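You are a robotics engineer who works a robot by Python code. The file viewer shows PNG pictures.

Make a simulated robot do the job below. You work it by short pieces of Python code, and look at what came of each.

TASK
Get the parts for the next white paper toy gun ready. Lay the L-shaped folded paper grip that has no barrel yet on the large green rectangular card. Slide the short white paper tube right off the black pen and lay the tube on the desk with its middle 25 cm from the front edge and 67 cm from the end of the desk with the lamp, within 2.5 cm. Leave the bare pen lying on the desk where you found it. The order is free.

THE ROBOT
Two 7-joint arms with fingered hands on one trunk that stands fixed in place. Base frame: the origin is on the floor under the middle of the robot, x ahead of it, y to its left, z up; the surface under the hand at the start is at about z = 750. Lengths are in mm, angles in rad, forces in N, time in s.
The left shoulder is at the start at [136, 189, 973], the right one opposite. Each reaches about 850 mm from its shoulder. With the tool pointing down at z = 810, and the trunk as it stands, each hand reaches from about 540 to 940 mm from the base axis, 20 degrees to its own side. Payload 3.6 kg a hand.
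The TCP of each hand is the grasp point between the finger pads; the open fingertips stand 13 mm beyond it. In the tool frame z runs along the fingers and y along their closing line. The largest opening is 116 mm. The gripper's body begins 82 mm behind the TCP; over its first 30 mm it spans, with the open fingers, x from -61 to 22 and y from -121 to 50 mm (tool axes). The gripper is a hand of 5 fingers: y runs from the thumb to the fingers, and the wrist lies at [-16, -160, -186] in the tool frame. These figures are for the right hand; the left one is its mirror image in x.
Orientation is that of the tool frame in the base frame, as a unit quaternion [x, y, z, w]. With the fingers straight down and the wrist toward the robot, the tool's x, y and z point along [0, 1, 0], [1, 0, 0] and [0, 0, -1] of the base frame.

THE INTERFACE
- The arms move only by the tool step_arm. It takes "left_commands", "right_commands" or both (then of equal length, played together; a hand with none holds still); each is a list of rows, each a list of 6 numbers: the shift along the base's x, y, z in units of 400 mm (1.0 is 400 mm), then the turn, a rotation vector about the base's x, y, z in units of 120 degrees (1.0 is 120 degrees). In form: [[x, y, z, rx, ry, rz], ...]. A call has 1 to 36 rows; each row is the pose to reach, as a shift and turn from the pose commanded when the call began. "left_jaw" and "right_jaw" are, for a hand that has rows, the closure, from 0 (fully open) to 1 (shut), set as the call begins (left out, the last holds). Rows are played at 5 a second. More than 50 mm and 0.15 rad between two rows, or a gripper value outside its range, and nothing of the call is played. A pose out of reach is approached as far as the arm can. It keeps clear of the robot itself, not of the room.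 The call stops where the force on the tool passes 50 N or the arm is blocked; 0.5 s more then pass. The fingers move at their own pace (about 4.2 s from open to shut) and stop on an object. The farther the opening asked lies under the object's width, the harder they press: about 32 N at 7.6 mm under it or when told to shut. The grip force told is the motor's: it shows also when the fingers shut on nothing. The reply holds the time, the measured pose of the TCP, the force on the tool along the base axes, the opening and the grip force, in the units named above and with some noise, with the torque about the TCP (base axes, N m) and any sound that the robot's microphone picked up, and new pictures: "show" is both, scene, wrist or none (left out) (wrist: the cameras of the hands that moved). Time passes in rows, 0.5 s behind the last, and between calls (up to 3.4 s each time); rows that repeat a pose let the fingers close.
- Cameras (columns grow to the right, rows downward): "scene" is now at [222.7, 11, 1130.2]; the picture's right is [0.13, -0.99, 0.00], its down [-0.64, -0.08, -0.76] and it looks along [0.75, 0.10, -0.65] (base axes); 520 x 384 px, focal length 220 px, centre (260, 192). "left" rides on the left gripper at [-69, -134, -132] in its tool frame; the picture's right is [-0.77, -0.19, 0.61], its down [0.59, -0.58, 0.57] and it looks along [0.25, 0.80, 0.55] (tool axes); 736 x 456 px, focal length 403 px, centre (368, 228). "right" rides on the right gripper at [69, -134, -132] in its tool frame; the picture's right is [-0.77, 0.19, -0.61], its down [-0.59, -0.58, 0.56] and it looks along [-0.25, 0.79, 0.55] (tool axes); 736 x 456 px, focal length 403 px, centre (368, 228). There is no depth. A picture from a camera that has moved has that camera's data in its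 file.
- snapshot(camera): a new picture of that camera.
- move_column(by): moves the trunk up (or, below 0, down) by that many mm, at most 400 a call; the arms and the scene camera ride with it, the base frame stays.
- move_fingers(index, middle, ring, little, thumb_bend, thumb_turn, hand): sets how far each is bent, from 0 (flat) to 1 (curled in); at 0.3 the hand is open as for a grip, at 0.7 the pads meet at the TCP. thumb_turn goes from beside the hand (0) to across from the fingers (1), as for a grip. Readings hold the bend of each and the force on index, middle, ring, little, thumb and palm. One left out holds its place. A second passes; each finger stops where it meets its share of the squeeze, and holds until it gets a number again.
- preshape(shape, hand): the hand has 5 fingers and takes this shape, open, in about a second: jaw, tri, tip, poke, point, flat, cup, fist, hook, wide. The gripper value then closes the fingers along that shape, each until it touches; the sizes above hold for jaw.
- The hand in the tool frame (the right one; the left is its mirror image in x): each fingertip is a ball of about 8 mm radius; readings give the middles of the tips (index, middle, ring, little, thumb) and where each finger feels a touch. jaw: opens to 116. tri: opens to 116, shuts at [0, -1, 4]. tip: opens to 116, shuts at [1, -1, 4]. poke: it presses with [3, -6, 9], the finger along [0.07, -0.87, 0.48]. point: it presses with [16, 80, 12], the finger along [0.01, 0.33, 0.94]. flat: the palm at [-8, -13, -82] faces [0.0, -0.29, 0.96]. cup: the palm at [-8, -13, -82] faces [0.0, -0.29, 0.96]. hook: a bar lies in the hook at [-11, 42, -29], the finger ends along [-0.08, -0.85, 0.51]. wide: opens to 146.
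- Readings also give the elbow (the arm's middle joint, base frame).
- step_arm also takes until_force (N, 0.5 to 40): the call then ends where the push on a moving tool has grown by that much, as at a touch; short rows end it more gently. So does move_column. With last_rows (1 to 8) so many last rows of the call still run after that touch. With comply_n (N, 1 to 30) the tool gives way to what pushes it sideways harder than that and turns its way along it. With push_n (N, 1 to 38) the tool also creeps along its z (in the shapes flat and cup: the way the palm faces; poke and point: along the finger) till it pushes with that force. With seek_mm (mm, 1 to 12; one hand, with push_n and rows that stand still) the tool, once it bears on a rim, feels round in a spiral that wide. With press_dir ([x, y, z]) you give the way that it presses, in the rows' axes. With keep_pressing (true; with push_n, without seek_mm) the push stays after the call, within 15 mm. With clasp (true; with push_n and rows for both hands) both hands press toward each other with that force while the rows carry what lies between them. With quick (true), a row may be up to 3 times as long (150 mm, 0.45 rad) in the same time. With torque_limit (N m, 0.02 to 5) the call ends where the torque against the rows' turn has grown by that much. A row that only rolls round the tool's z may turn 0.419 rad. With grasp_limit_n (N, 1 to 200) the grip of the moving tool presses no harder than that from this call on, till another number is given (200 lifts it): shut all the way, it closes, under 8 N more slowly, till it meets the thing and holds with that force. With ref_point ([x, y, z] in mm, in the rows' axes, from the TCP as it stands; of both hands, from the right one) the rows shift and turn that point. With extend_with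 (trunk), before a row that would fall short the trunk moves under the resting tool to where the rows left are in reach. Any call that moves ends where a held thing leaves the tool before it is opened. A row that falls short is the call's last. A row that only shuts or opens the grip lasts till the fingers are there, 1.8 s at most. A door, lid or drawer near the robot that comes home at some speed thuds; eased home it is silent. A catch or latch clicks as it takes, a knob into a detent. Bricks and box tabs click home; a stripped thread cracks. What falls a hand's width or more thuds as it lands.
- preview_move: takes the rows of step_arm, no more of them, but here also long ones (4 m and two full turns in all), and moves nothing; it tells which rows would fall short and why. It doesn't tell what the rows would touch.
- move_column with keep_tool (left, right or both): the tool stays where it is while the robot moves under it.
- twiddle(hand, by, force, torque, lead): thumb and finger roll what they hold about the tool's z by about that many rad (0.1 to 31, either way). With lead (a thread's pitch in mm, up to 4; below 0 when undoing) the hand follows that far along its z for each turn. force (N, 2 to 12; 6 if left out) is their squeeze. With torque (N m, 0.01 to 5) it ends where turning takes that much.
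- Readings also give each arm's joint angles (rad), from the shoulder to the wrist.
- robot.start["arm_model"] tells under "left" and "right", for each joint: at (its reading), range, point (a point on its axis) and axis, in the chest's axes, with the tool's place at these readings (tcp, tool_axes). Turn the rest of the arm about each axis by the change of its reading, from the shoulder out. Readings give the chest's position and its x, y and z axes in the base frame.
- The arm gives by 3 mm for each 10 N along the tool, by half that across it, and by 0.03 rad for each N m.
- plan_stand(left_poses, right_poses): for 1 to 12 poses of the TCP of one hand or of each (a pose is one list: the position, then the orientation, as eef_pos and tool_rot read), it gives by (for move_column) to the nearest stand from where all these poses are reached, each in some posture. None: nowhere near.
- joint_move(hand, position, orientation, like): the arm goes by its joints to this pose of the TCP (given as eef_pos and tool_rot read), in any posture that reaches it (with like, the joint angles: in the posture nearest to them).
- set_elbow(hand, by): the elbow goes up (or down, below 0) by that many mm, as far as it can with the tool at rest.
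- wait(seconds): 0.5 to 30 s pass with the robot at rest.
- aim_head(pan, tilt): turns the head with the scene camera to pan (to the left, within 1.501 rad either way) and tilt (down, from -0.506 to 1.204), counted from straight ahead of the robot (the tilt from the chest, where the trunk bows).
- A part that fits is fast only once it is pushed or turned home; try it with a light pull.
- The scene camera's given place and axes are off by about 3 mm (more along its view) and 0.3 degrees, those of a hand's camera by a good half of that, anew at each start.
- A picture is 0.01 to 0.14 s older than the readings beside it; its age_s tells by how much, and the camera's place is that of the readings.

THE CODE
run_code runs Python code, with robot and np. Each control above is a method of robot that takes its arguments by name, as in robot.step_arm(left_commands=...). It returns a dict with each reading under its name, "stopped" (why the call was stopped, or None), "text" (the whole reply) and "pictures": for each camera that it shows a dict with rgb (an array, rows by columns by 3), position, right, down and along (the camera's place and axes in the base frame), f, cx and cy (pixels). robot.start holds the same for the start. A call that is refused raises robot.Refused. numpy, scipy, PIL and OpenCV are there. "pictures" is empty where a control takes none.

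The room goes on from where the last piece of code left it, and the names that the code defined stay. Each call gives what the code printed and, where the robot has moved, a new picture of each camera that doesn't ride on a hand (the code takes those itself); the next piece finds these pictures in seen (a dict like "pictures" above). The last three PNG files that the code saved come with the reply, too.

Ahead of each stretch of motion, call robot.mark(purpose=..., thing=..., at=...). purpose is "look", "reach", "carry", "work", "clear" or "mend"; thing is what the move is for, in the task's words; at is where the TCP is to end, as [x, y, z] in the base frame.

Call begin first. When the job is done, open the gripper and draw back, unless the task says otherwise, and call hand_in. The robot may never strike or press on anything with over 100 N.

Request:
begin()

```text
The code runs in /workdir/runs/start0.
clock: 0.0
left_eef_pos: [539.6, 297.6, 1027.0]
left_tool_rot: [0.707, 0.707, 0.0, 0.0]
left_wrist_force: [-0.4, -0.1, 0.0]
left_ft_torque: [0.02, 0.01, -0.01]
left_opening: 116.3
left_finger_force: 0.0
left_shape: jaw
left_bend: [0.3, 0.3, 0.3, 0.3, 0.3, 0.98]
left_finger forces: [0.0, 0.0, 0.1, 0.1, 0.1, 0.0]
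left_fingertips: [[-8.8, 66.5, 5.5], [10.0, 66.1, 5.5], [28.3, 66.0, 0.0], [44.0, 66.3, -20.6], [-0.1, -66.7, 3.8]]
left_joint angles: [1.194, 1.391, 0.176, 2.035, 1.319, -1.897, 0.672]
left_elbow: [286.8, 460.5, 984.3]
right_eef_pos: [562.3, -105.9, 1010.2]
right_tool_rot: [0.707, 0.707, 0.0, -0.001]
right_wrist_force: [0.5, 0.9, 0.3]
right_ft_torque: [-0.01, 0.0, 0.0]
right_opening: 116.1
right_finger_force: 0.0
right_shape: jaw
right_bend: [0.3, 0.3, 0.3, 0.3, 0.3, 0.98]
right_finger forces: [0.0, 0.0, 0.1, 0.1, 0.0, 0.1]
right_fingertips: [[8.9, 65.5, 5.9], [-9.8, 65.5, 5.2], [-28.4, 66.4, -0.4], [-43.2, 66.3, -20.0], [0.8, -67.3, 4.0]]
right_joint angles: [1.752, 1.04, -0.494, 2.126, 1.154, -2.011, 1.173]
right_elbow: [399.5, -353.6, 1028.7]
trunk travel left (down, up): [-166.0, 597.0]
chest position: [96.4, 0.5, 972.8]
chest axes: [[0.948, -0.0002, -0.3182], [0.0002, 1.0, -0.0001], [0.3182, 0.0001, 0.948]]
head pan, tilt: [0.129, 0.705]
at 0 s; pictures: scene
```

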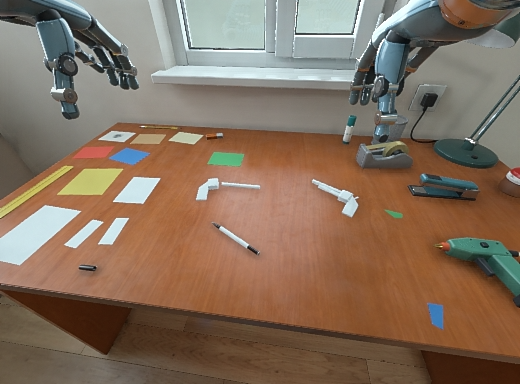

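```python
from PIL import Image
import json
print(robot.start.keys())
print(robot.start['text'])
print(robot.start['arm_model'])
def save(p,name,scale=1,box=None):
    im=Image.fromarray(np.asarray(p['rgb']).astype(np.uint8))
    if box: im=im.crop(box)
    if scale!=1: im=im.resize((int(im.width*scale),int(im.height*scale)),Image.BICUBIC)
    im.save(name)
S0=robot.snapshot(camera='scene')['pictures']['scene']
L0=robot.snapshot(camera='left')['pictures']['left']
R0=robot.snapshot(camera='right')['pictures']['right']
for p in (S0,L0,R0): print({k:v for k,v in p.items() if k!='rgb'})
save(S0,'s0.png',3); save(L0,'l0.png',1.5); save(R0,'r0.png',1.5)
```

```text
dict_keys(['stopped', 'text', 'clock', 'left_eef_pos', 'left_tool_rot', 'left_wrist_force', 'left_ft_torque', 'left_opening', 'left_finger_force', 'left_shape', 'left_bend', 'left_finger forces', 'left_fingertips', 'left_joint angles', 'left_elbow', 'right_eef_pos', 'right_tool_rot', 'right_wrist_force', 'right_ft_torque', 'right_opening', 'right_finger_force', 'right_shape', 'right_bend', 'right_finger forces', 'right_fingertips', 'right_joint angles', 'right_elbow', 'trunk travel left (down, up)', 'chest position', 'chest axes', 'head pan, tilt', 'pictures', 'arm_model'])
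clock: 0.0
left_eef_pos: [539.6, 297.6, 1027.0]
left_tool_rot: [0.707, 0.707, 0.0, 0.0]
left_wrist_force: [-0.4, -0.1, 0.0]
left_ft_torque: [0.02, 0.01, -0.01]
left_opening: 116.3
left_finger_force: 0.0
left_shape: jaw
left_bend: [0.3, 0.3, 0.3, 0.3, 0.3, 0.98]
left_finger forces: [0.0, 0.0, 0.1, 0.1, 0.1, 0.0]
left_fingertips: [[-8.8, 66.5, 5.5], [10.0, 66.1, 5.5], [28.3, 66.0, 0.0], [44.0, 66.3, -20.6], [-0.1, -66.7, 3.8]]
left_joint angles: [1.194, 1.391, 0.176, 2.035, 1.319, -1.897, 0.672]
left_elbow: [286.8, 460.5, 984.3]
right_eef_pos: [562.3, -105.9, 1010.2]
right_tool_rot: [0.707, 0.707, 0.0, -0.001]
right_wrist_force: [0.5, 0.9, 0.3]
right_ft_torque: [-0.01, 0.0, 0.0]
right_opening: 116.1
right_finger_force: 0.0
right_shape: jaw
right_bend: [0.3, 0.3, 0.3, 0.3, 0.3, 0.98]
right_finger forces: [0.0, 0.0, 0.1, 0.1, 0.0, 0.1]
right_fingertips: [[8.9, 65.5, 5.9], [-9.8, 65.5, 5.2], [-28.4, 66.4, -0.4], [-43.2, 66.3, -20.0], [0.8, -67.3, 4.0]]
right_joint angles: [1.752, 1.04, -0.494, 2.126, 1.154, -2.011, 1.173]
right_elbow: [399.5, -353.6, 1028.7]
trunk travel left (down, up): [-166.0, 597.0]
chest position: [96.4, 0.5, 972.8]
chest axes: [[0.948, -0.0002, -0.3182], [0.0002, 1.0, -0.0001], [0.3182, 0.0001, 0.948]]
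head pan, tilt: [0.129, 0.705]
{'left': {'at': [1.19415, 1.39103, 0.17663, 2.03488, 1.31964, -1.8963, 0.6716], 'range': [[-1.15192, 2.96706], [-0.40143, 2.56563], [-2.56563, 2.56563], [0.03491, 2.51327], [-2.86234, 2.86234], [-2.00713, 2.00713], [-3.00197, 3.00197]], 'point': [[19.5, 124.4, 0.0], [38.2, 188.7, 12.2], [78.4, 272.7, 21.6], [178.4, 462.7, 71.3], [192.6, 429.0, 160.8], [192.9, 313.5, 319.0], [243.4, 313.5, 297.1]], 'axis': [[0.0002, -0.9553, -0.2956], [0.3673, -0.2749, 0.8885], [-0.4291, -0.8977, -0.1003], [0.8769, -0.3874, -0.2846], [-0.0016, 0.5897, -0.8076], [-0.2476, -0.7827, -0.571], [-0.9175, 0.0, 0.3978]], 'slides': [False, False, False, False, False, False, False], 'tcp': [404.0, 297.3, 193.3], 'tool_axes': [[0.0001, 1.0, 0.0001], [0.948, -0.0001, 0.3182], [0.3182, 0.0001, -0.948]]}, 'right': {'at': [1.75301, 1.04091, -0.4934, 2.12546, 1.15436, -2.00992, 1.17321], 'range': [[-1.15192, 2.96706], [-0.40143, 2.56563], [-2.56563, 2.56563], [0.03491, 2.51327], [-2.86234, 2.86234], [-2.00713, 2.00713], [-3.00197, 3.00197]], 'point': [[19.5, -124.7, 0.0], [39.3, -185.7, 22.7], [107.2, -242.4, 53.3], [270.2, -356.9, 147.6], [267.4, -285.6, 212.9], [218.3, -122.2, 308.9], [268.7, -122.2, 287.0]], 'axis': [[-0.0001, -0.9554, 0.2954], [0.1816, -0.2905, -0.9395], [0.7256, -0.6053, 0.3274], [-0.6706, -0.5152, 0.5337], [-0.2509, 0.8346, 0.4904], [0.3672, -0.3866, 0.846], [0.9173, 0.0002, -0.3981]], 'slides': [False, False, False, False, False, False, False], 'tcp': [429.3, -106.0, 183.1], 'tool_axes': [[-0.0004, 1.0, -0.0005], [0.9481, 0.0005, 0.318], [0.318, -0.0003, -0.9481]]}}
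{'position': array([ 222.7,   11. , 1130.2]), 'right': array([ 1.290e-01, -9.916e-01,  1.000e-04]), 'down': array([-0.6434, -0.0838, -0.7609]), 'along': array([ 0.7546,  0.0981, -0.6488]), 'f': 220.5, 'cx': 260.0, 'cy': 192.0, 'age_s': 0.038}
{'position': array([ 405.4,  229.2, 1159.7]), 'right': array([-0.1872, -0.7686, -0.6117]), 'down': array([-0.5776,  0.5898, -0.5643]), 'along': array([ 0.7946,  0.2477, -0.5543]), 'f': 403.2, 'cx': 368.0, 'cy': 228.0, 'age_s': 0.023}
{'position': array([ 428.1,  -37.5, 1142.6]), 'right': array([ 0.1878, -0.7683,  0.6119]), 'down': array([-0.577 , -0.5905, -0.5643]), 'along': array([ 0.7948, -0.2471, -0.5543]), 'f': 403.2, 'cx': 368.0, 'cy': 228.0, 'age_s': 0.05}
at 0 s; pictures: s0.png, l0.png, r0.png
```

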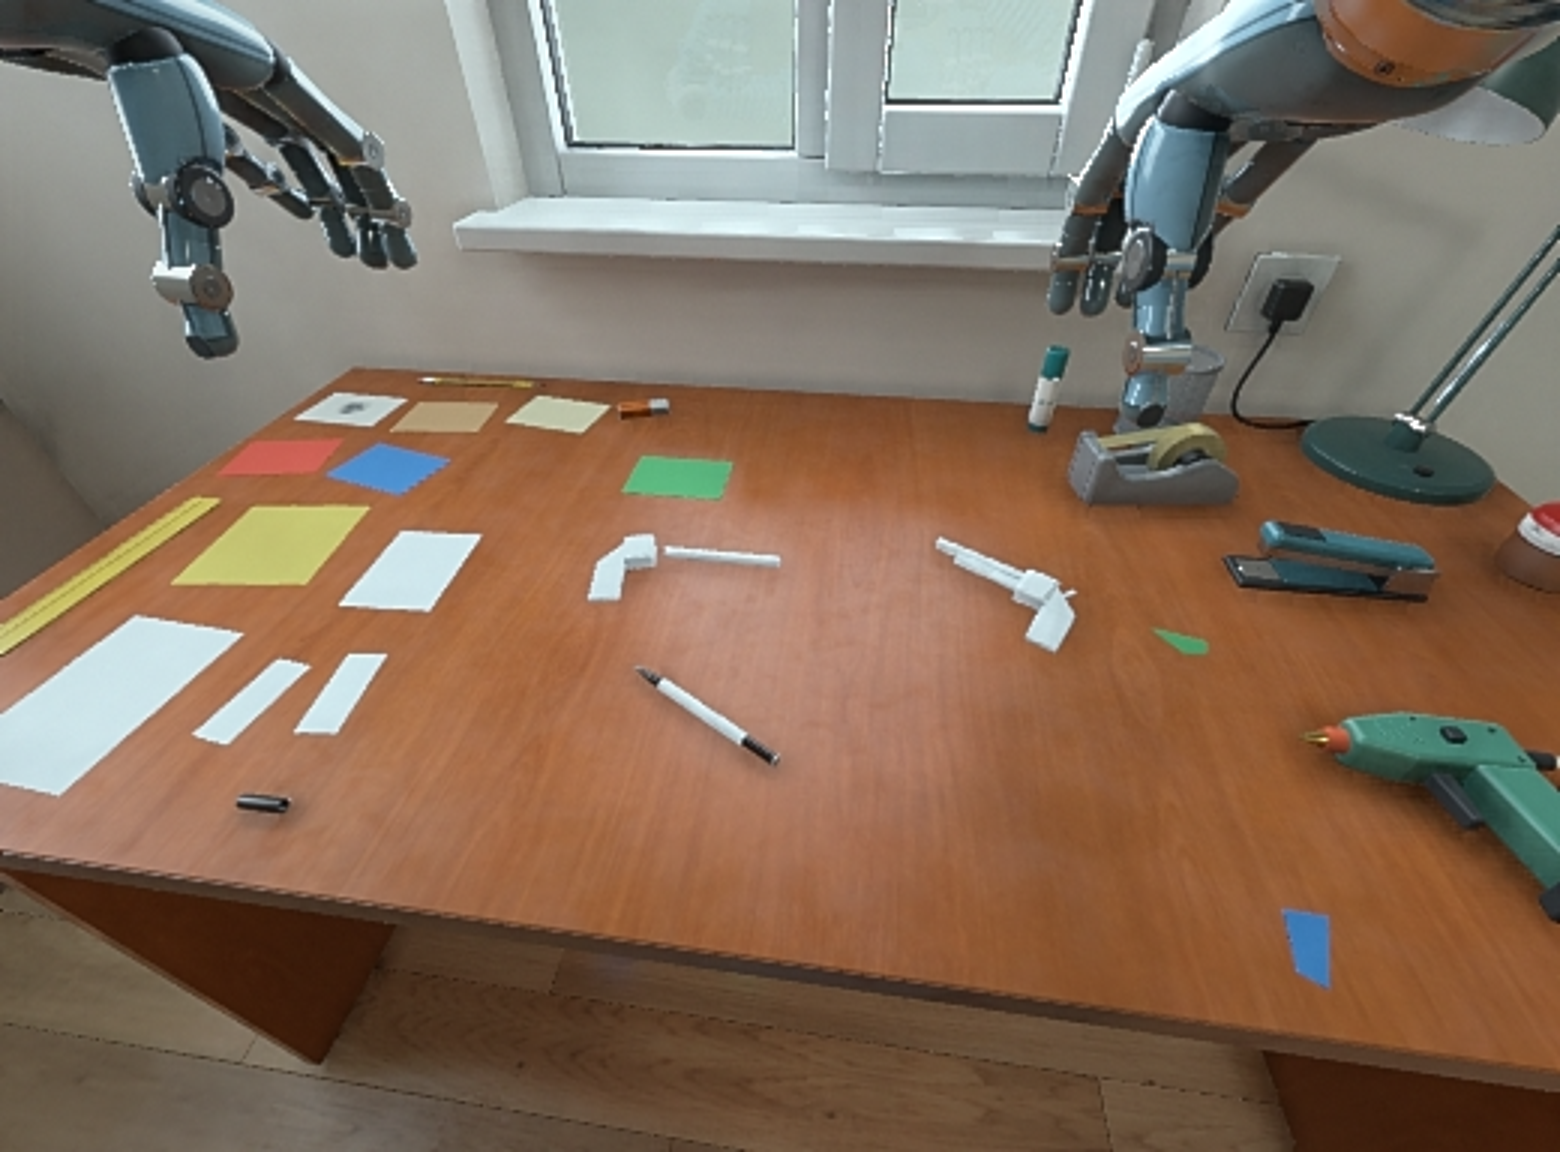

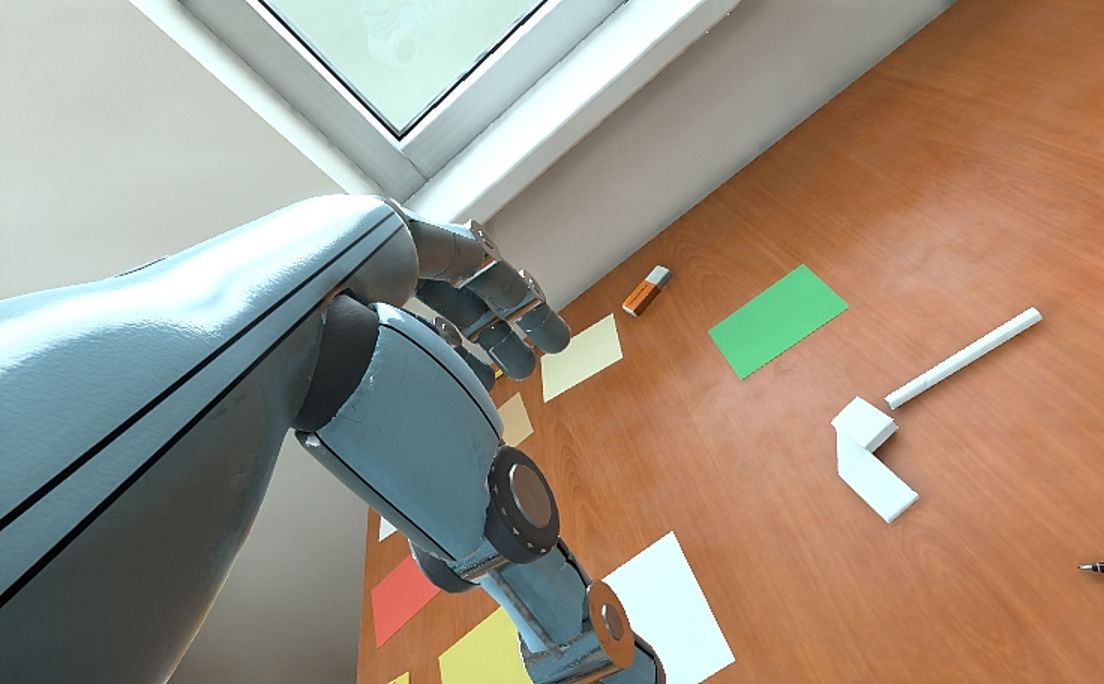

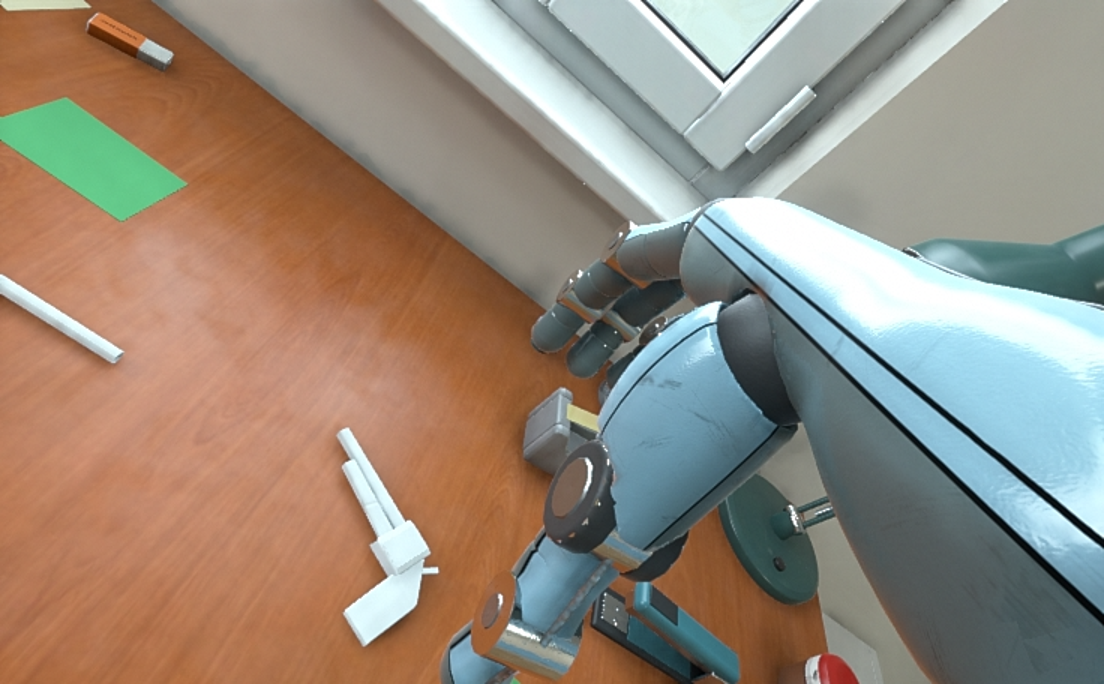

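```python
def ray(p,u,v):
    d=np.array(p['along'])+np.array(p['right'])*(u-p['cx'])/p['f']+np.array(p['down'])*(v-p['cy'])/p['f']
    return np.array(p['position'],float),d/np.linalg.norm(d)
def onz(p,u,v,z=750):
    o,d=ray(p,u,v); return o+d*(z-o[2])/d[2]
def proj(p,X):
    q=np.array(X,float)-p['position']; a=q@p['along']
    return np.array([p['cx']+p['f']*(q@p['right'])/a,p['cy']+p['f']*(q@p['down'])/a])
def tri(*obs):
    A=np.zeros((3,3));b=np.zeros(3)
    for p,u,v in obs:
        o,d=ray(p,u,v);M=np.eye(3)-np.outer(d,d);A+=M;b+=M@o
    X=np.linalg.solve(A,b)
    return X,[np.round(proj(p,X)-[u,v],1) for p,u,v in obs]
np.set_printoptions(precision=1,suppress=True)
# green card corners
print(tri((S0,641/3,456/3),(L0,708/1.5,332/1.5)))
print(tri((S0,733/3,462/3),(L0,804/1.5,263/1.5),(R0,188/1.5,184/1.5)))
print(tri((S0,723/3,500/3),(L0,849/1.5,307/1.5),(R0,122/1.5,221/1.5)))
print(tri((S0,622/3,491/3),(L0,742/1.5,380/1.5)))
print('tube end',tri((S0,779/3,562/3),(L0,1038/1.5,313/1.5),(R0,119/1.5,356/1.5)))
for n,(u,v) in dict(fl=(0,848),fm=(780,967),fr=(1559,1075),bl=(353,368),br=(1300,420),r1=(1500,484),r2=(1530,505),l=(0,600),pentip=(637,667),penend=(778,760),ta=(660,682),tb=(745,738)).items():
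    print(n,onz(S0,u/3,v/3))
print(onz(R0,820/1.5,600/1.5),onz(R0,829/1.5,655/1.5))
save(S0,'a.png',10,(185,165,285,265));save(L0,'b.png',5,(530,190,736,400));save(S0,'c.png',8,(410,110,520,230))
```

```text
(array([849.2, 251.3, 749.3]), [array([-0.4,  0.4]), array([-0.1, -1.4])])
(array([843.6, 145.8, 754.5]), [array([-0.6,  0. ]), array([-0.1, -1.1]), array([0.5, 1.3])])
(array([773.8, 145.8, 750.9]), [array([-1.4,  0.1]), array([ 0.3, -2. ]), array([1.8, 2.4])])
(array([774.8, 250.2, 750.3]), [array([-0.6,  0.7]), array([ 0. , -2.3])])
tube end (array([672.4,  71.6, 759.3]), [array([-0.5,  0.1]), array([-1.4, -2.3]), array([-0.8,  2.3])])
fl [356.3 498.4 750. ]
fm [352.2  27.8 750. ]
fr [ 353.7 -341.3  750. ]
bl [1033.6  720.6  750. ]
br [1039.1 -525.   750. ]
r1 [ 912.2 -668.   750. ]
r2 [ 873.1 -671.   750. ]
l [548.2 721.5 750. ]
pentip [544.7 162.8 750. ]
penend [476.9  45.4 750. ]
ta [532.5 141.5 750. ]
tb [491.4  70.2 750. ]
[ 901.6 -666.6  750. ] [ 831.9 -664.9  750. ]
at 0 s; pictures: a.png, b.png, c.png
```

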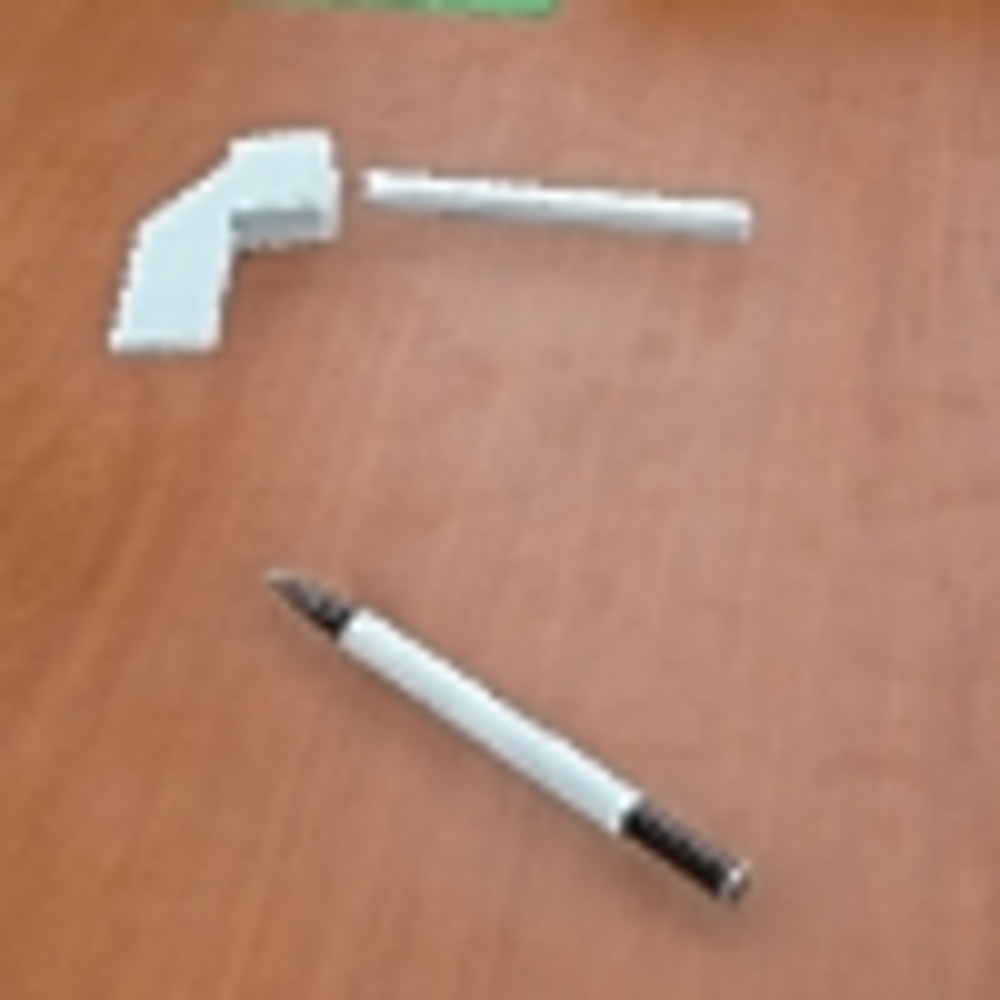

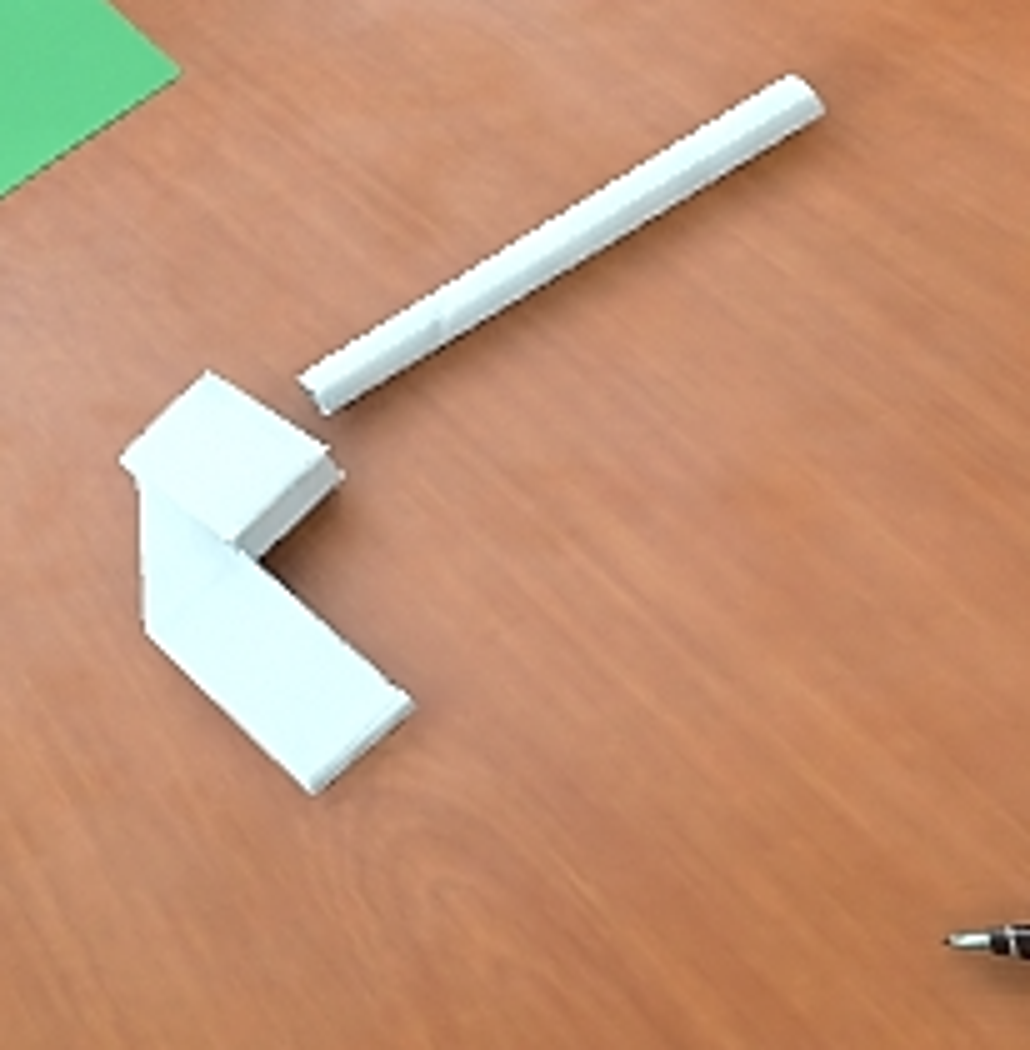

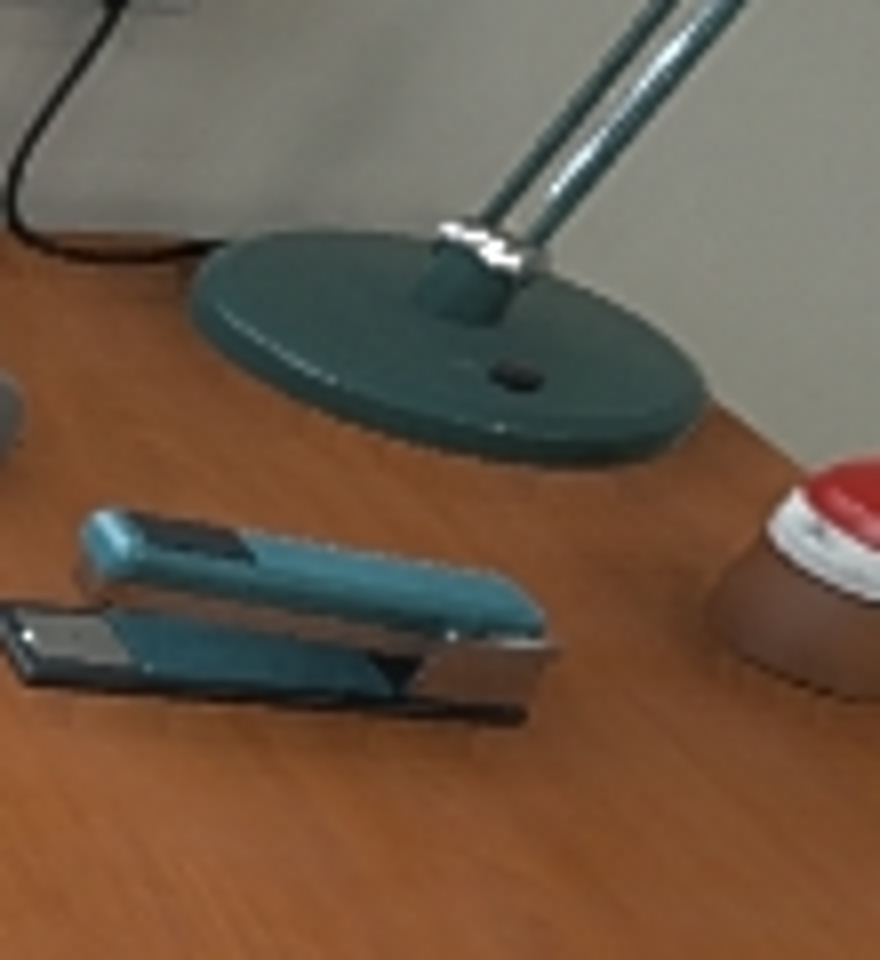

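```python
import cv2
def avg(cam,n=6):
    ps=[robot.snapshot(camera=cam)['pictures'][cam] for _ in range(n)]
    p=dict(ps[-1]); p['rgb']=np.mean([np.asarray(q['rgb'],float) for q in ps],0)
    for k in ('position','right','down','along'): p[k]=np.mean([q[k] for q in ps],0)
    return p
S0=avg('scene');L0=avg('left');R0=avg('right')
def ortho(p,xr,yr,z,s=5,name=None,grid=10):
    xs=np.arange(xr[1],xr[0],-1/s); ys=np.arange(yr[1],yr[0],-1/s)
    Y,X=np.meshgrid(ys,xs); P=np.stack([X,Y,np.full_like(X,z)],-1)-p['position']
    a=P@p['along']; u=p['cx']+p['f']*(P@p['right'])/a-0.5; v=p['cy']+p['f']*(P@p['down'])/a-0.5
    im=cv2.remap(np.asarray(p['rgb']).astype(np.float32),u.astype(np.float32),v.astype(np.float32),cv2.INTER_CUBIC).clip(0,255).astype(np.uint8)
    ov=im.copy()
    for x in range(int(np.ceil(xr[0]/grid)*grid),int(xr[1]),grid):
        r=int((xr[1]-x)*s); cv2.line(ov,(0,r),(im.shape[1],r),(0,0,255),1); 
    for y in range(int(np.ceil(yr[0]/grid)*grid),int(yr[1]),grid):
        c=int((yr[1]-y)*s); cv2.line(ov,(c,0),(c,im.shape[0]),(0,0,255),1)
    im=cv2.addWeighted(im,.75,ov,.25,0)
    for x in range(int(np.ceil(xr[0]/grid)*grid),int(xr[1]),grid): cv2.putText(im,str(x),(0,int((xr[1]-x)*s)),0,.4,(255,255,0),1)
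    for y in range(int(np.ceil(yr[0]/grid)*grid),int(yr[1]),grid): cv2.putText(im,str(y),(int((yr[1]-y)*s),12),0,.4,(255,255,0),1)
    if name: Image.fromarray(im).save(name)
    return im
ortho(S0,(450,570),(25,185),755.5,7,'a.png')
a=ortho(S0,(590,710),(150,260),750,6);b=ortho(L0,(590,710),(150,260),750,6)
Image.fromarray(np.hstack([a,b])).save('b.png')
ortho(S0,(300,1100),(-750,780),750,1,'c.png',50)
Lp=lambda u,v:(L0,530+u/5,190+v/5); Sp=lambda u,v:(S0,185+u/10,165+v/10)
for n,l,s in [('blk far right top',(209,370),(330,130)),('blk far left top',(119,460),(230,142)),('blk near right top',(329,448),(328,203)),('blk near left top',(234,542),(232,210)),('handle end left bottom',(313,795),(108,352)),('handle end right bot',(415,706),(218,352)),('elbow',(146,628),(140,222)),('pen tip',(944,941),(265,573))]:
    print(n,tri(Lp(*l),Sp(*s)),onz(*Lp(*l),756),onz(*Lp(*l),764))
```

```text
blk far right top (array([687.6, 189.5, 765.5]), [array([ 0. , -2.5]), array([-0.7,  0.7])]) [691.8 190.3 756. ] [686.2 191.  764. ]
blk far left top (array([681.5, 215.9, 763.8]), [array([ 0. , -2.1]), array([-0.6,  0.5])]) [684.8 217.  756. ] [679.2 217.3 764. ]
blk near right top (array([658.3, 182.2, 763.8]), [array([ 0. , -2.7]), array([-0.7,  0.7])]) [660.8 183.1 756. ] [655.7 184.  764. ]
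blk near left top (array([653.1, 207.6, 762.4]), [array([ 0.1, -3.4]), array([-1. ,  0.9])]) [653.9 209.5 756. ] [649.  209.9 764. ]
handle end left bottom (array([605.3, 225.9, 753.4]), [array([ 0.1, -3.3]), array([-1. ,  0.8])]) [601.5 227.9 756. ] [597.6 227.9 764. ]
handle end right bot (array([612.8, 200.7, 749.1]), [array([ 0.1, -3.7]), array([-1. ,  0.9])]) [606.4 203.4 756. ] [602.4 203.9 764. ]
elbow (array([648.6, 231.8, 759.6]), [array([ 0.2, -3.4]), array([-1. ,  0.8])]) [647.7 233.9 756. ] [642.9 233.9 764. ]
pen tip (array([537.8, 164.3, 754.8]), [array([-0. , -3.9]), array([-1. ,  0.8])]) [535.1 166.5 756. ] [532.5 167.8 764. ]
at 0 s; pictures: a.png, b.png, c.png
```

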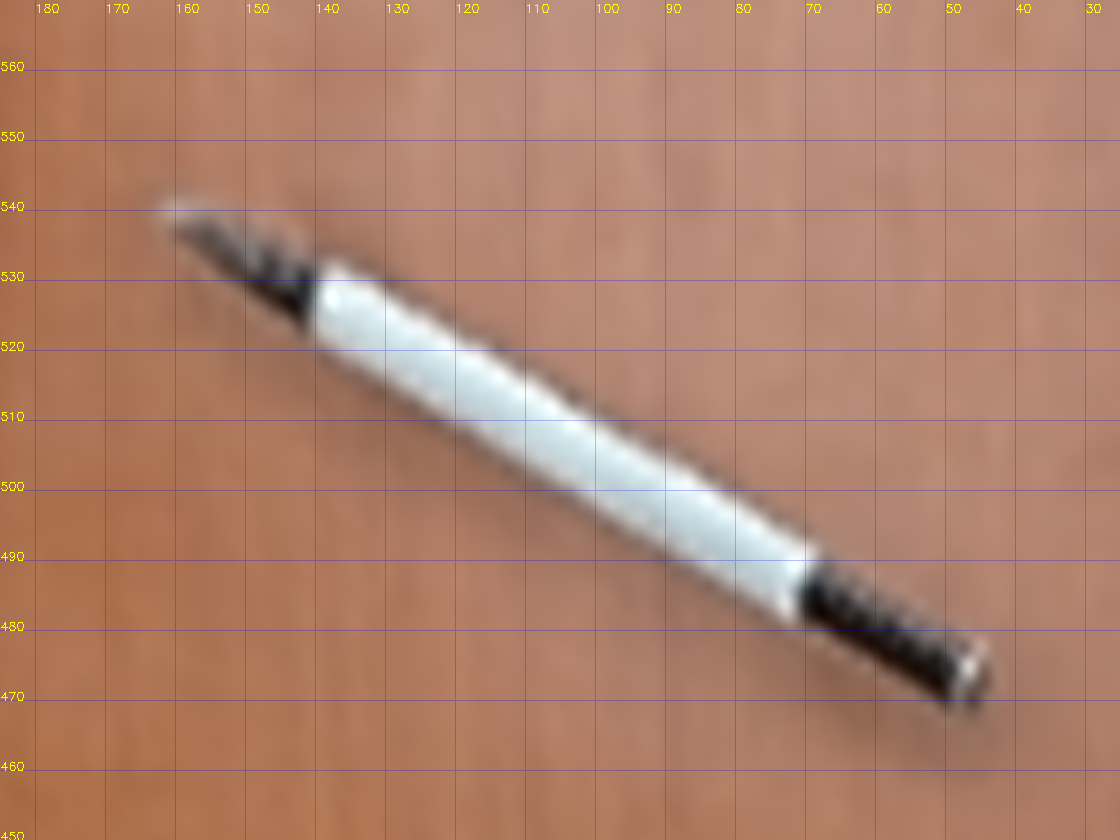

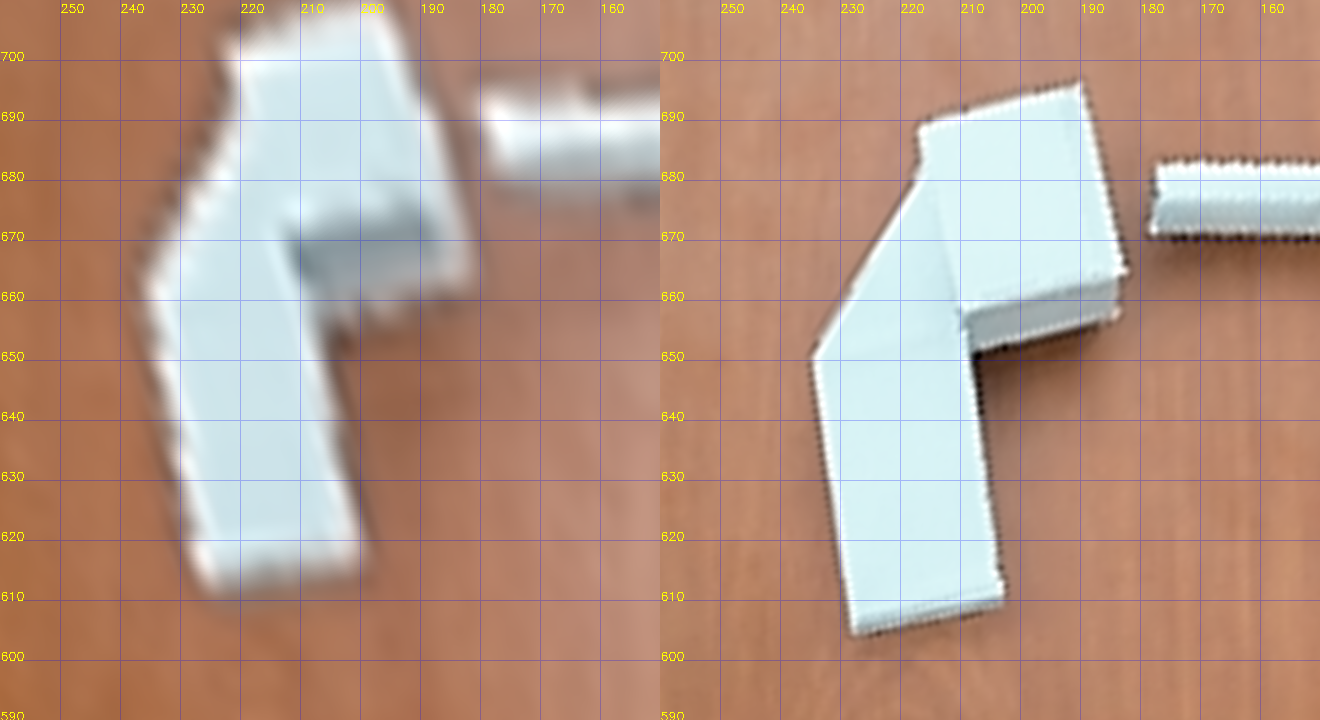

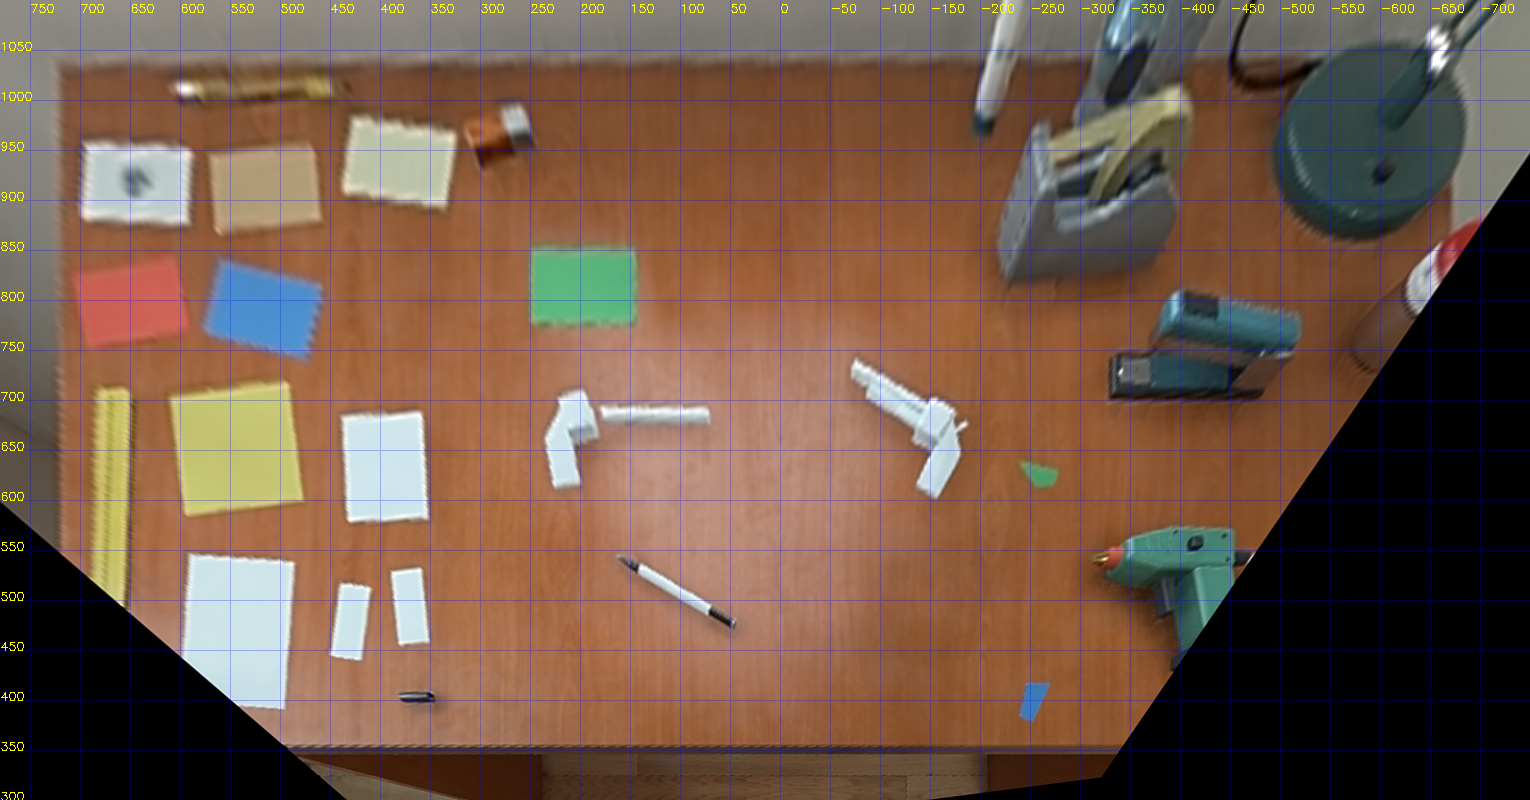

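```python
from scipy.spatial.transform import Rotation as Rot, Slerp
RD=Rot.from_matrix(np.array([[0,1,0],[1,0,0],[0,0,-1.]]).T)
def ori(yaw=0,roll=0,pitch=0):
    # yaw about z; roll about the horizontal closing line (+ = wrist leans to the right); pitch + = wrist rises (fingers tip back)
    return Rot.from_euler('z',yaw,degrees=True)*Rot.from_euler('y',pitch,degrees=True)*Rot.from_euler('x',roll,degrees=True)*RD
def pose(p,R): return list(map(float,p))+list(map(float,R.as_quat()))
cmd={'left':[np.array(robot.start['left_eef_pos'],float),RD],'right':[np.array(robot.start['right_eef_pos'],float),RD]}
def row(h,p,R):
    p0,R0_=cmd[h]
    return list(map(float,(np.array(p)-p0)/400))+list(map(float,(R*R0_.inv()).as_rotvec()/np.radians(120)))
print(ori(0,30).apply([-16,-160,-186]))
tests={'L grip':('left',[671,200,762],ori(13)),'L card':('left',[812,180,762],ori(-57)),'L tube':('left',[515,120,762],ori(-30)),'L tube r25':('left',[515,120,762],ori(-30,-25)),'L off':('left',[580,230,762],ori(-30)),'L lay':('left',[610,10,762],ori(-30)),
'R pinch':('right',[480,56,762],ori(-30)),'R pinch r30':('right',[480,56,762],ori(-30,30)),'R 150':('right',[480,56,762],ori(150)),'R60':('right',[480,56,762],ori(60)),'R90':('right',[480,56,762],ori(90))}
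for n,(h,p,R) in tests.items():
    r=robot.plan_stand(**{h+'_poses':[pose(p,R)]}); print(n,'|',r['text'])
    r=robot.preview_move(**{h+'_commands':[row(h,np.array(p)+[0,0,80],R),row(h,p,R)]}); print('     ',r['text'])
```

```text
[-160.  -106.9  153.1]
L grip | by: 0.0
      every row is in reach
left fingertips at the last pose, as now bent (base frame): [[738.0, 206.0, 758.0], [734.0, 224.0, 758.0], [730.0, 242.0, 763.0], [726.0, 258.0, 783.0], [606.0, 185.0, 759.0]]
L card | by: None
      left hand would fall short: row 1, 2 (row 1: the arm is stretched; short by 13.0 mm and 0.035 rad; the last pose is in reach with the trunk moved by -50.0 mm; with extend_with the robot looks for a place from which the rows are in reach)
left fingertips at the last pose, as now bent (base frame): [[841.0, 120.0, 758.0], [857.0, 130.0, 758.0], [872.0, 140.0, 763.0], [886.0, 148.0, 783.0], [776.0, 236.0, 759.0]]
L tube | by: 0.0
      every row is in reach
left fingertips at the last pose, as now bent (base frame): [[568.0, 79.0, 758.0], [578.0, 95.0, 758.0], [587.0, 111.0, 763.0], [595.0, 125.0, 783.0], [458.0, 153.0, 759.0]]
L tube r25 | by: 0.0
      every row is in reach
left fingertips at the last pose, as now bent (base frame): [[568.0, 78.0, 762.0], [576.0, 93.0, 754.0], [586.0, 109.0, 751.0], [597.0, 129.0, 762.0], [457.0, 152.0, 759.0]]
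L off | by: 0.0
      every row is in reach
left fingertips at the last pose, as now bent (base frame): [[633.0, 189.0, 758.0], [643.0, 205.0, 758.0], [652.0, 221.0, 763.0], [660.0, 235.0, 783.0], [523.0, 263.0, 759.0]]
L lay | by: 0.0
      every row is in reach
left fingertips at the last pose, as now bent (base frame): [[663.0, -31.0, 758.0], [673.0, -15.0, 758.0], [682.0, 1.0, 763.0], [690.0, 15.0, 783.0], [553.0, 43.0, 759.0]]
R pinch | by: 0.0
      every row is in reach
right fingertips at the last pose, as now bent (base frame): [[540.0, 31.0, 757.0], [531.0, 14.0, 757.0], [522.0, -1.0, 762.0], [514.0, -15.0, 782.0], [421.0, 90.0, 758.0]]
R pinch r30 | by: 0.0
      every row is in reach
right fingertips at the last pose, as now bent (base frame): [[541.0, 32.0, 762.0], [533.0, 18.0, 753.0], [524.0, 2.0, 748.0], [512.0, -19.0, 757.0], [422.0, 91.0, 759.0]]
R 150 | by: -100.0
      every row is in reach
right fingertips at the last pose, as now bent (base frame): [[417.0, 81.0, 757.0], [427.0, 98.0, 757.0], [436.0, 113.0, 762.0], [444.0, 127.0, 782.0], [537.0, 23.0, 758.0]]
R60 | by: 0.0
      every row is in reach
right fingertips at the last pose, as now bent (base frame): [[504.0, 118.0, 757.0], [520.0, 108.0, 757.0], [536.0, 99.0, 762.0], [550.0, 91.0, 782.0], [445.0, -2.0, 758.0]]
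R90 | by: 0.0
      every row is in reach
right fingertips at the last pose, as now bent (base frame): [[470.0, 122.0, 757.0], [489.0, 122.0, 757.0], [507.0, 122.0, 762.0], [523.0, 122.0, 782.0], [479.0, -11.0, 758.0]]
at 0 s; pictures: scene
```

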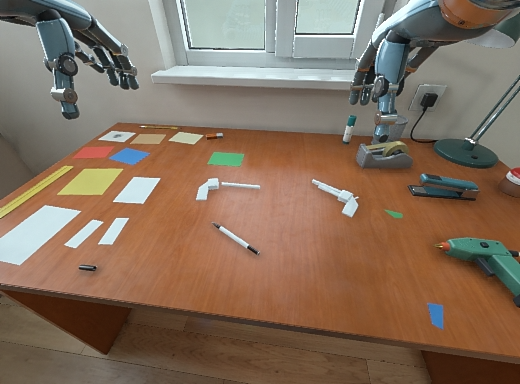

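```python
PR=np.array([470.,45,762]); ud=np.array([0.51,0.86,0]); ud/=np.linalg.norm(ud)
def pv2(pl,Rl,pr,Rr):
    r=robot.preview_move(left_commands=[row('left',pl+[0,0,60]+ud*30,Rl),row('left',pl,Rl)],right_commands=[row('right',pr+[0,0,60],Rr),row('right',pr,Rr)])
    return ' / '.join(l for l in r['text'].split('\n') if 'fingertips' not in l)
for rl,rr in [(0,0),(0,20),(0,30),(0,40),(-10,30),(-20,20),(-20,30),(-30,30)]:
    print(rl,rr,pv2(PR+ud*90,ori(-30,rl),PR+ud*12,ori(-30,rr)))
for yw in (0,20,40,60,90,150):
    print('yaw',yw,pv2(PR+ud*85,ori(-30,0),PR+ud*12,ori(yw)))
for yw,p in [(-57,[822,170]),(-45,[825,172]),(-30,[830,178]),(0,[838,190]),(13,[838,190]),(90,[830,220]),(105,[825,222])]:
  for pt in (0,-15):
    R=ori(yw,0,pt);r=robot.preview_move(left_commands=[row('left',[671,200,762],ori(13,0,pt)),row('left',p+[790],R),row('left',p+[762],R)]); print(yw,pt,r['text'].split('\n')[0])
```

```text
0 0 left hand would fall short: row 2 (row 2: the arm would meet the other arm; short by 46.0 mm and 0.0 rad; another posture of the arm reaches the last pose; with extend_with the robot looks for a place from which the rows are in reach) / right hand would fall short: row 2 (row 2: the arm would meet the other arm; short by 41.0 mm and 0.0 rad; another posture of the arm reaches the last pose; with extend_with the robot looks for a place from which the rows are in reach)
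0 20 every row is in reach
0 30 right hand would fall short: row 2 (row 2: joint 6, 7 at its end (1 is at the shoulder); short by 20.0 mm and 0.017 rad; another posture of the arm reaches the last pose; with extend_with the robot looks for a place from which the rows are in reach)
0 40 right hand would fall short: row 1, 2 (row 1: joint 4, 6 at its end (1 is at the shoulder); short by 104.0 mm and 0.349 rad; another posture of the arm reaches the last pose; with extend_with the robot looks for a place from which the rows are in reach)
-10 30 right hand would fall short: row 2 (row 2: joint 6, 7 at its end (1 is at the shoulder); short by 20.0 mm and 0.017 rad; another posture of the arm reaches the last pose; with extend_with the robot looks for a place from which the rows are in reach)
-20 20 every row is in reach
-20 30 right hand would fall short: row 2 (row 2: joint 6, 7 at its end (1 is at the shoulder); short by 20.0 mm and 0.017 rad; another posture of the arm reaches the last pose; with extend_with the robot looks for a place from which the rows are in reach)
-30 30 right hand would fall short: row 2 (row 2: joint 6, 7 at its end (1 is at the shoulder); short by 20.0 mm and 0.017 rad; another posture of the arm reaches the last pose; with extend_with the robot looks for a place from which the rows are in reach)
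yaw 0 every row is in reach
yaw 20 every row is in reach
yaw 40 every row is in reach
yaw 60 every row is in reach
yaw 90 every row is in reach
yaw 150 every row is in reach
-57 0 left hand would fall short: row 2, 3 (row 2: the arm is stretched; short by 10.0 mm and 0.07 rad; the last pose is in reach with the trunk moved by -50.0 mm; with extend_with the robot looks for a place from which the rows are in reach)
-57 -15 left hand would fall short: row 2, 3 (row 2: the arm is stretched; short by 5.0 mm and 0.035 rad; the last pose is in reach with the trunk moved by -150.0 mm; with extend_with the robot looks for a place from which the rows are in reach)
-45 0 every row is in reach
-45 -15 every row is in reach
-30 0 every row is in reach
-30 -15 every row is in reach
0 0 every row is in reach
0 -15 every row is in reach
13 0 every row is in reach
13 -15 every row is in reach
90 0 left hand would fall short: row 2, 3 (row 2: the arm is stretched; short by 37.0 mm and 0.314 rad; no clear posture reaches the last pose from here; with extend_with the robot looks for a place from which the rows are in reach)
90 -15 left hand would fall short: row 2, 3 (row 2: the arm is stretched; short by 37.0 mm and 0.314 rad; no clear posture reaches the last pose from here; with extend_with the robot looks for a place from which the rows are in reach)
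105 0 left hand would fall short: row 2, 3 (row 2: the arm is stretched; short by 47.0 mm and 0.471 rad; no clear posture reaches the last pose from here; with extend_with the robot looks for a place from which the rows are in reach)
105 -15 left hand would fall short: row 2, 3 (row 2: the arm is stretched; short by 49.0 mm and 0.489 rad; no clear posture reaches the last pose from here; with extend_with the robot looks for a place from which the rows are in reach)
at 0 s; pictures: scene
```

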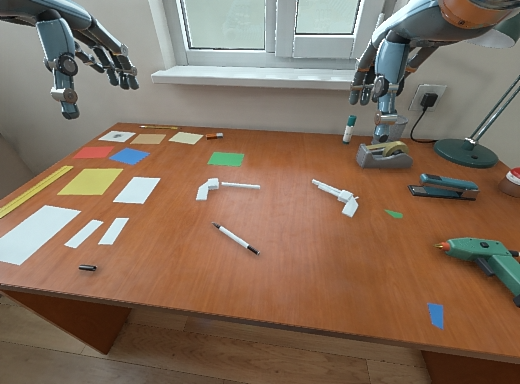

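```python
last={}
def brief(r,hands=('left','right')):
    print('t',r.get('clock'),'stopped:',r['stopped'])
    for h in hands:
        for k in ('eef_pos','tool_rot','wrist_force','ft_torque','opening','finger_force','bend','finger forces','fingertips','joint angles'):
            if h+'_'+k in r: print(' ',h,k,r[h+'_'+k])
    for k in r:
        if 'sound' in k or 'touch' in k: print(' ',k,r[k])
def path(h,wps,n=None,vmax=35,wmax=0.11,ease=True):
    # smooth path through waypoints [(p,R),...], corners rounded
    P=[cmd[h][0]]+[np.array(w[0],float) for w in wps]; Rs=[cmd[h][1]]+[w[1] for w in wps]
    d=[max(np.linalg.norm(P[i+1]-P[i])/vmax,(Rs[i+1]*Rs[i].inv()).magnitude()/wmax,1e-3) for i in range(len(wps))]
    T=np.r_[0,np.cumsum(d)]
    if n is None: n=max(2,int(np.ceil(T[-1]*(1.3 if ease else 1))))
    s=np.arange(1,n+1)/n
    if ease: s=0.5*s+0.5*(1-np.cos(np.pi*s))/2
    t=np.clip(s*T[-1],0,T[-1]); sl=Slerp(T,Rot.concatenate(Rs)); P=np.array(P)
    return [(np.array([np.interp(x,T,P[:,k]) for k in range(3)]),sl(x)) for x in t]
def play(left=None,right=None,preview=False,**kw):
    a={}
    for h,ps in (('left',left),('right',right)):
        if ps: a[h+'_commands']=[row(h,p,R) for p,R in ps]
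    if preview:
        r=robot.preview_move(**a); print(r['text']); return r
    r=robot.step_arm(**a,**kw)
    for h,ps in (('left',left),('right',right)):
        if ps:
            if r['stopped'] is None: cmd[h]=[np.array(ps[-1][0],float),ps[-1][1]]
            else: cmd[h]=[np.array(r[h+'_eef_pos'],float),Rot.from_quat(r[h+'_tool_rot'])]
    last.update(r); return r
robot.mark(purpose='reach',thing='L-shaped folded paper grip',at=[670,199,768])
r=robot.preshape(shape='tri',hand='left'); brief(r,['left'])
r=play(left=path('left',[([660,207,870],ori(12)),([670,199,815],ori(13))]),left_jaw=0.47)
print(r['text'])
L1=avg('left',4);S1=avg('scene',4)
save(L1,'a.png',2);save(S1,'b.png',3)
```

```text
t 0.9 stopped: None
  left eef_pos [539.4, 297.7, 1027.0]
  left tool_rot [0.707, 0.707, 0.0, 0.0]
  left wrist_force [-0.8, 0.6, -0.2]
  left ft_torque [0.01, -0.02, 0.02]
  left opening 106.5
  left finger_force 0.1
  left bend [0.3, 0.3, 0.93, 0.93, 0.36, 0.98]
  left finger forces [0.0, 0.0, 0.1, 0.0, 0.0, 0.0]
  left fingertips [[-9.6, 65.8, 5.3], [10.0, 66.1, 5.5], [25.7, -25.9, -48.9], [38.0, -28.1, -53.9], [-0.1, -66.7, 3.8]]
  left joint angles [1.194, 1.391, 0.176, 2.035, 1.319, -1.897, 0.672]
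clock: 4.3
left_eef_pos: [669.2, 199.2, 815.9]
left_tool_rot: [0.624, 0.781, -0.001, 0.0]
left_wrist_force: [0.5, 0.0, 0.2]
left_ft_torque: [0.0, 0.02, 0.02]
left_opening: 61.7
left_finger_force: 0.1
left_shape: tri
left_bend: [0.49, 0.49, 0.95, 0.96, 0.49, 1.0]
left_finger forces: [0.0, 0.0, 0.0, 0.1, 0.0, 0.0]
left_fingertips: [[-8.7, 39.0, 4.6], [9.2, 38.2, 4.4], [25.8, -27.4, -50.6], [36.9, -29.3, -59.4], [0.1, -40.0, 5.1]]
left_joint angles: [1.201, 1.054, -0.555, 1.993, 0.644, -1.627, 1.105]
left_elbow: [357.1, 401.5, 897.5]
right_eef_pos: [562.2, -105.8, 1010.2]
right_tool_rot: [0.707, 0.707, -0.001, -0.001]
right_wrist_force: [-0.6, -0.5, -0.2]
right_ft_torque: [0.02, 0.0, 0.0]
right_opening: 116.1
right_finger_force: 0.0
right_shape: jaw
right_bend: [0.3, 0.3, 0.3, 0.3, 0.3, 0.98]
right_finger forces: [0.0, 0.1, 0.1, 0.1, 0.0, 0.0]
right_fingertips: [[8.9, 65.5, 5.9], [-9.8, 65.5, 5.2], [-28.4, 66.4, -0.4], [-43.2, 66.3, -20.0], [0.8, -67.3, 4.0]]
right_joint angles: [1.752, 1.04, -0.494, 2.126, 1.154, -2.011, 1.175]
right_elbow: [399.5, -353.6, 1028.7]
left joints allow a turn about the tool's z of: [1.92, -1.745]
trunk travel left (down, up): [-166.0, 597.0]
chest position: [96.3, 0.5, 973.0]
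chest axes: [[0.9481, 0.0, -0.3179], [-0.0001, 1.0, -0.0001], [0.3179, 0.0001, 0.9481]]
head pan, tilt: [0.129, 0.705]
at 4 s; pictures: scene, a.png, b.png
```

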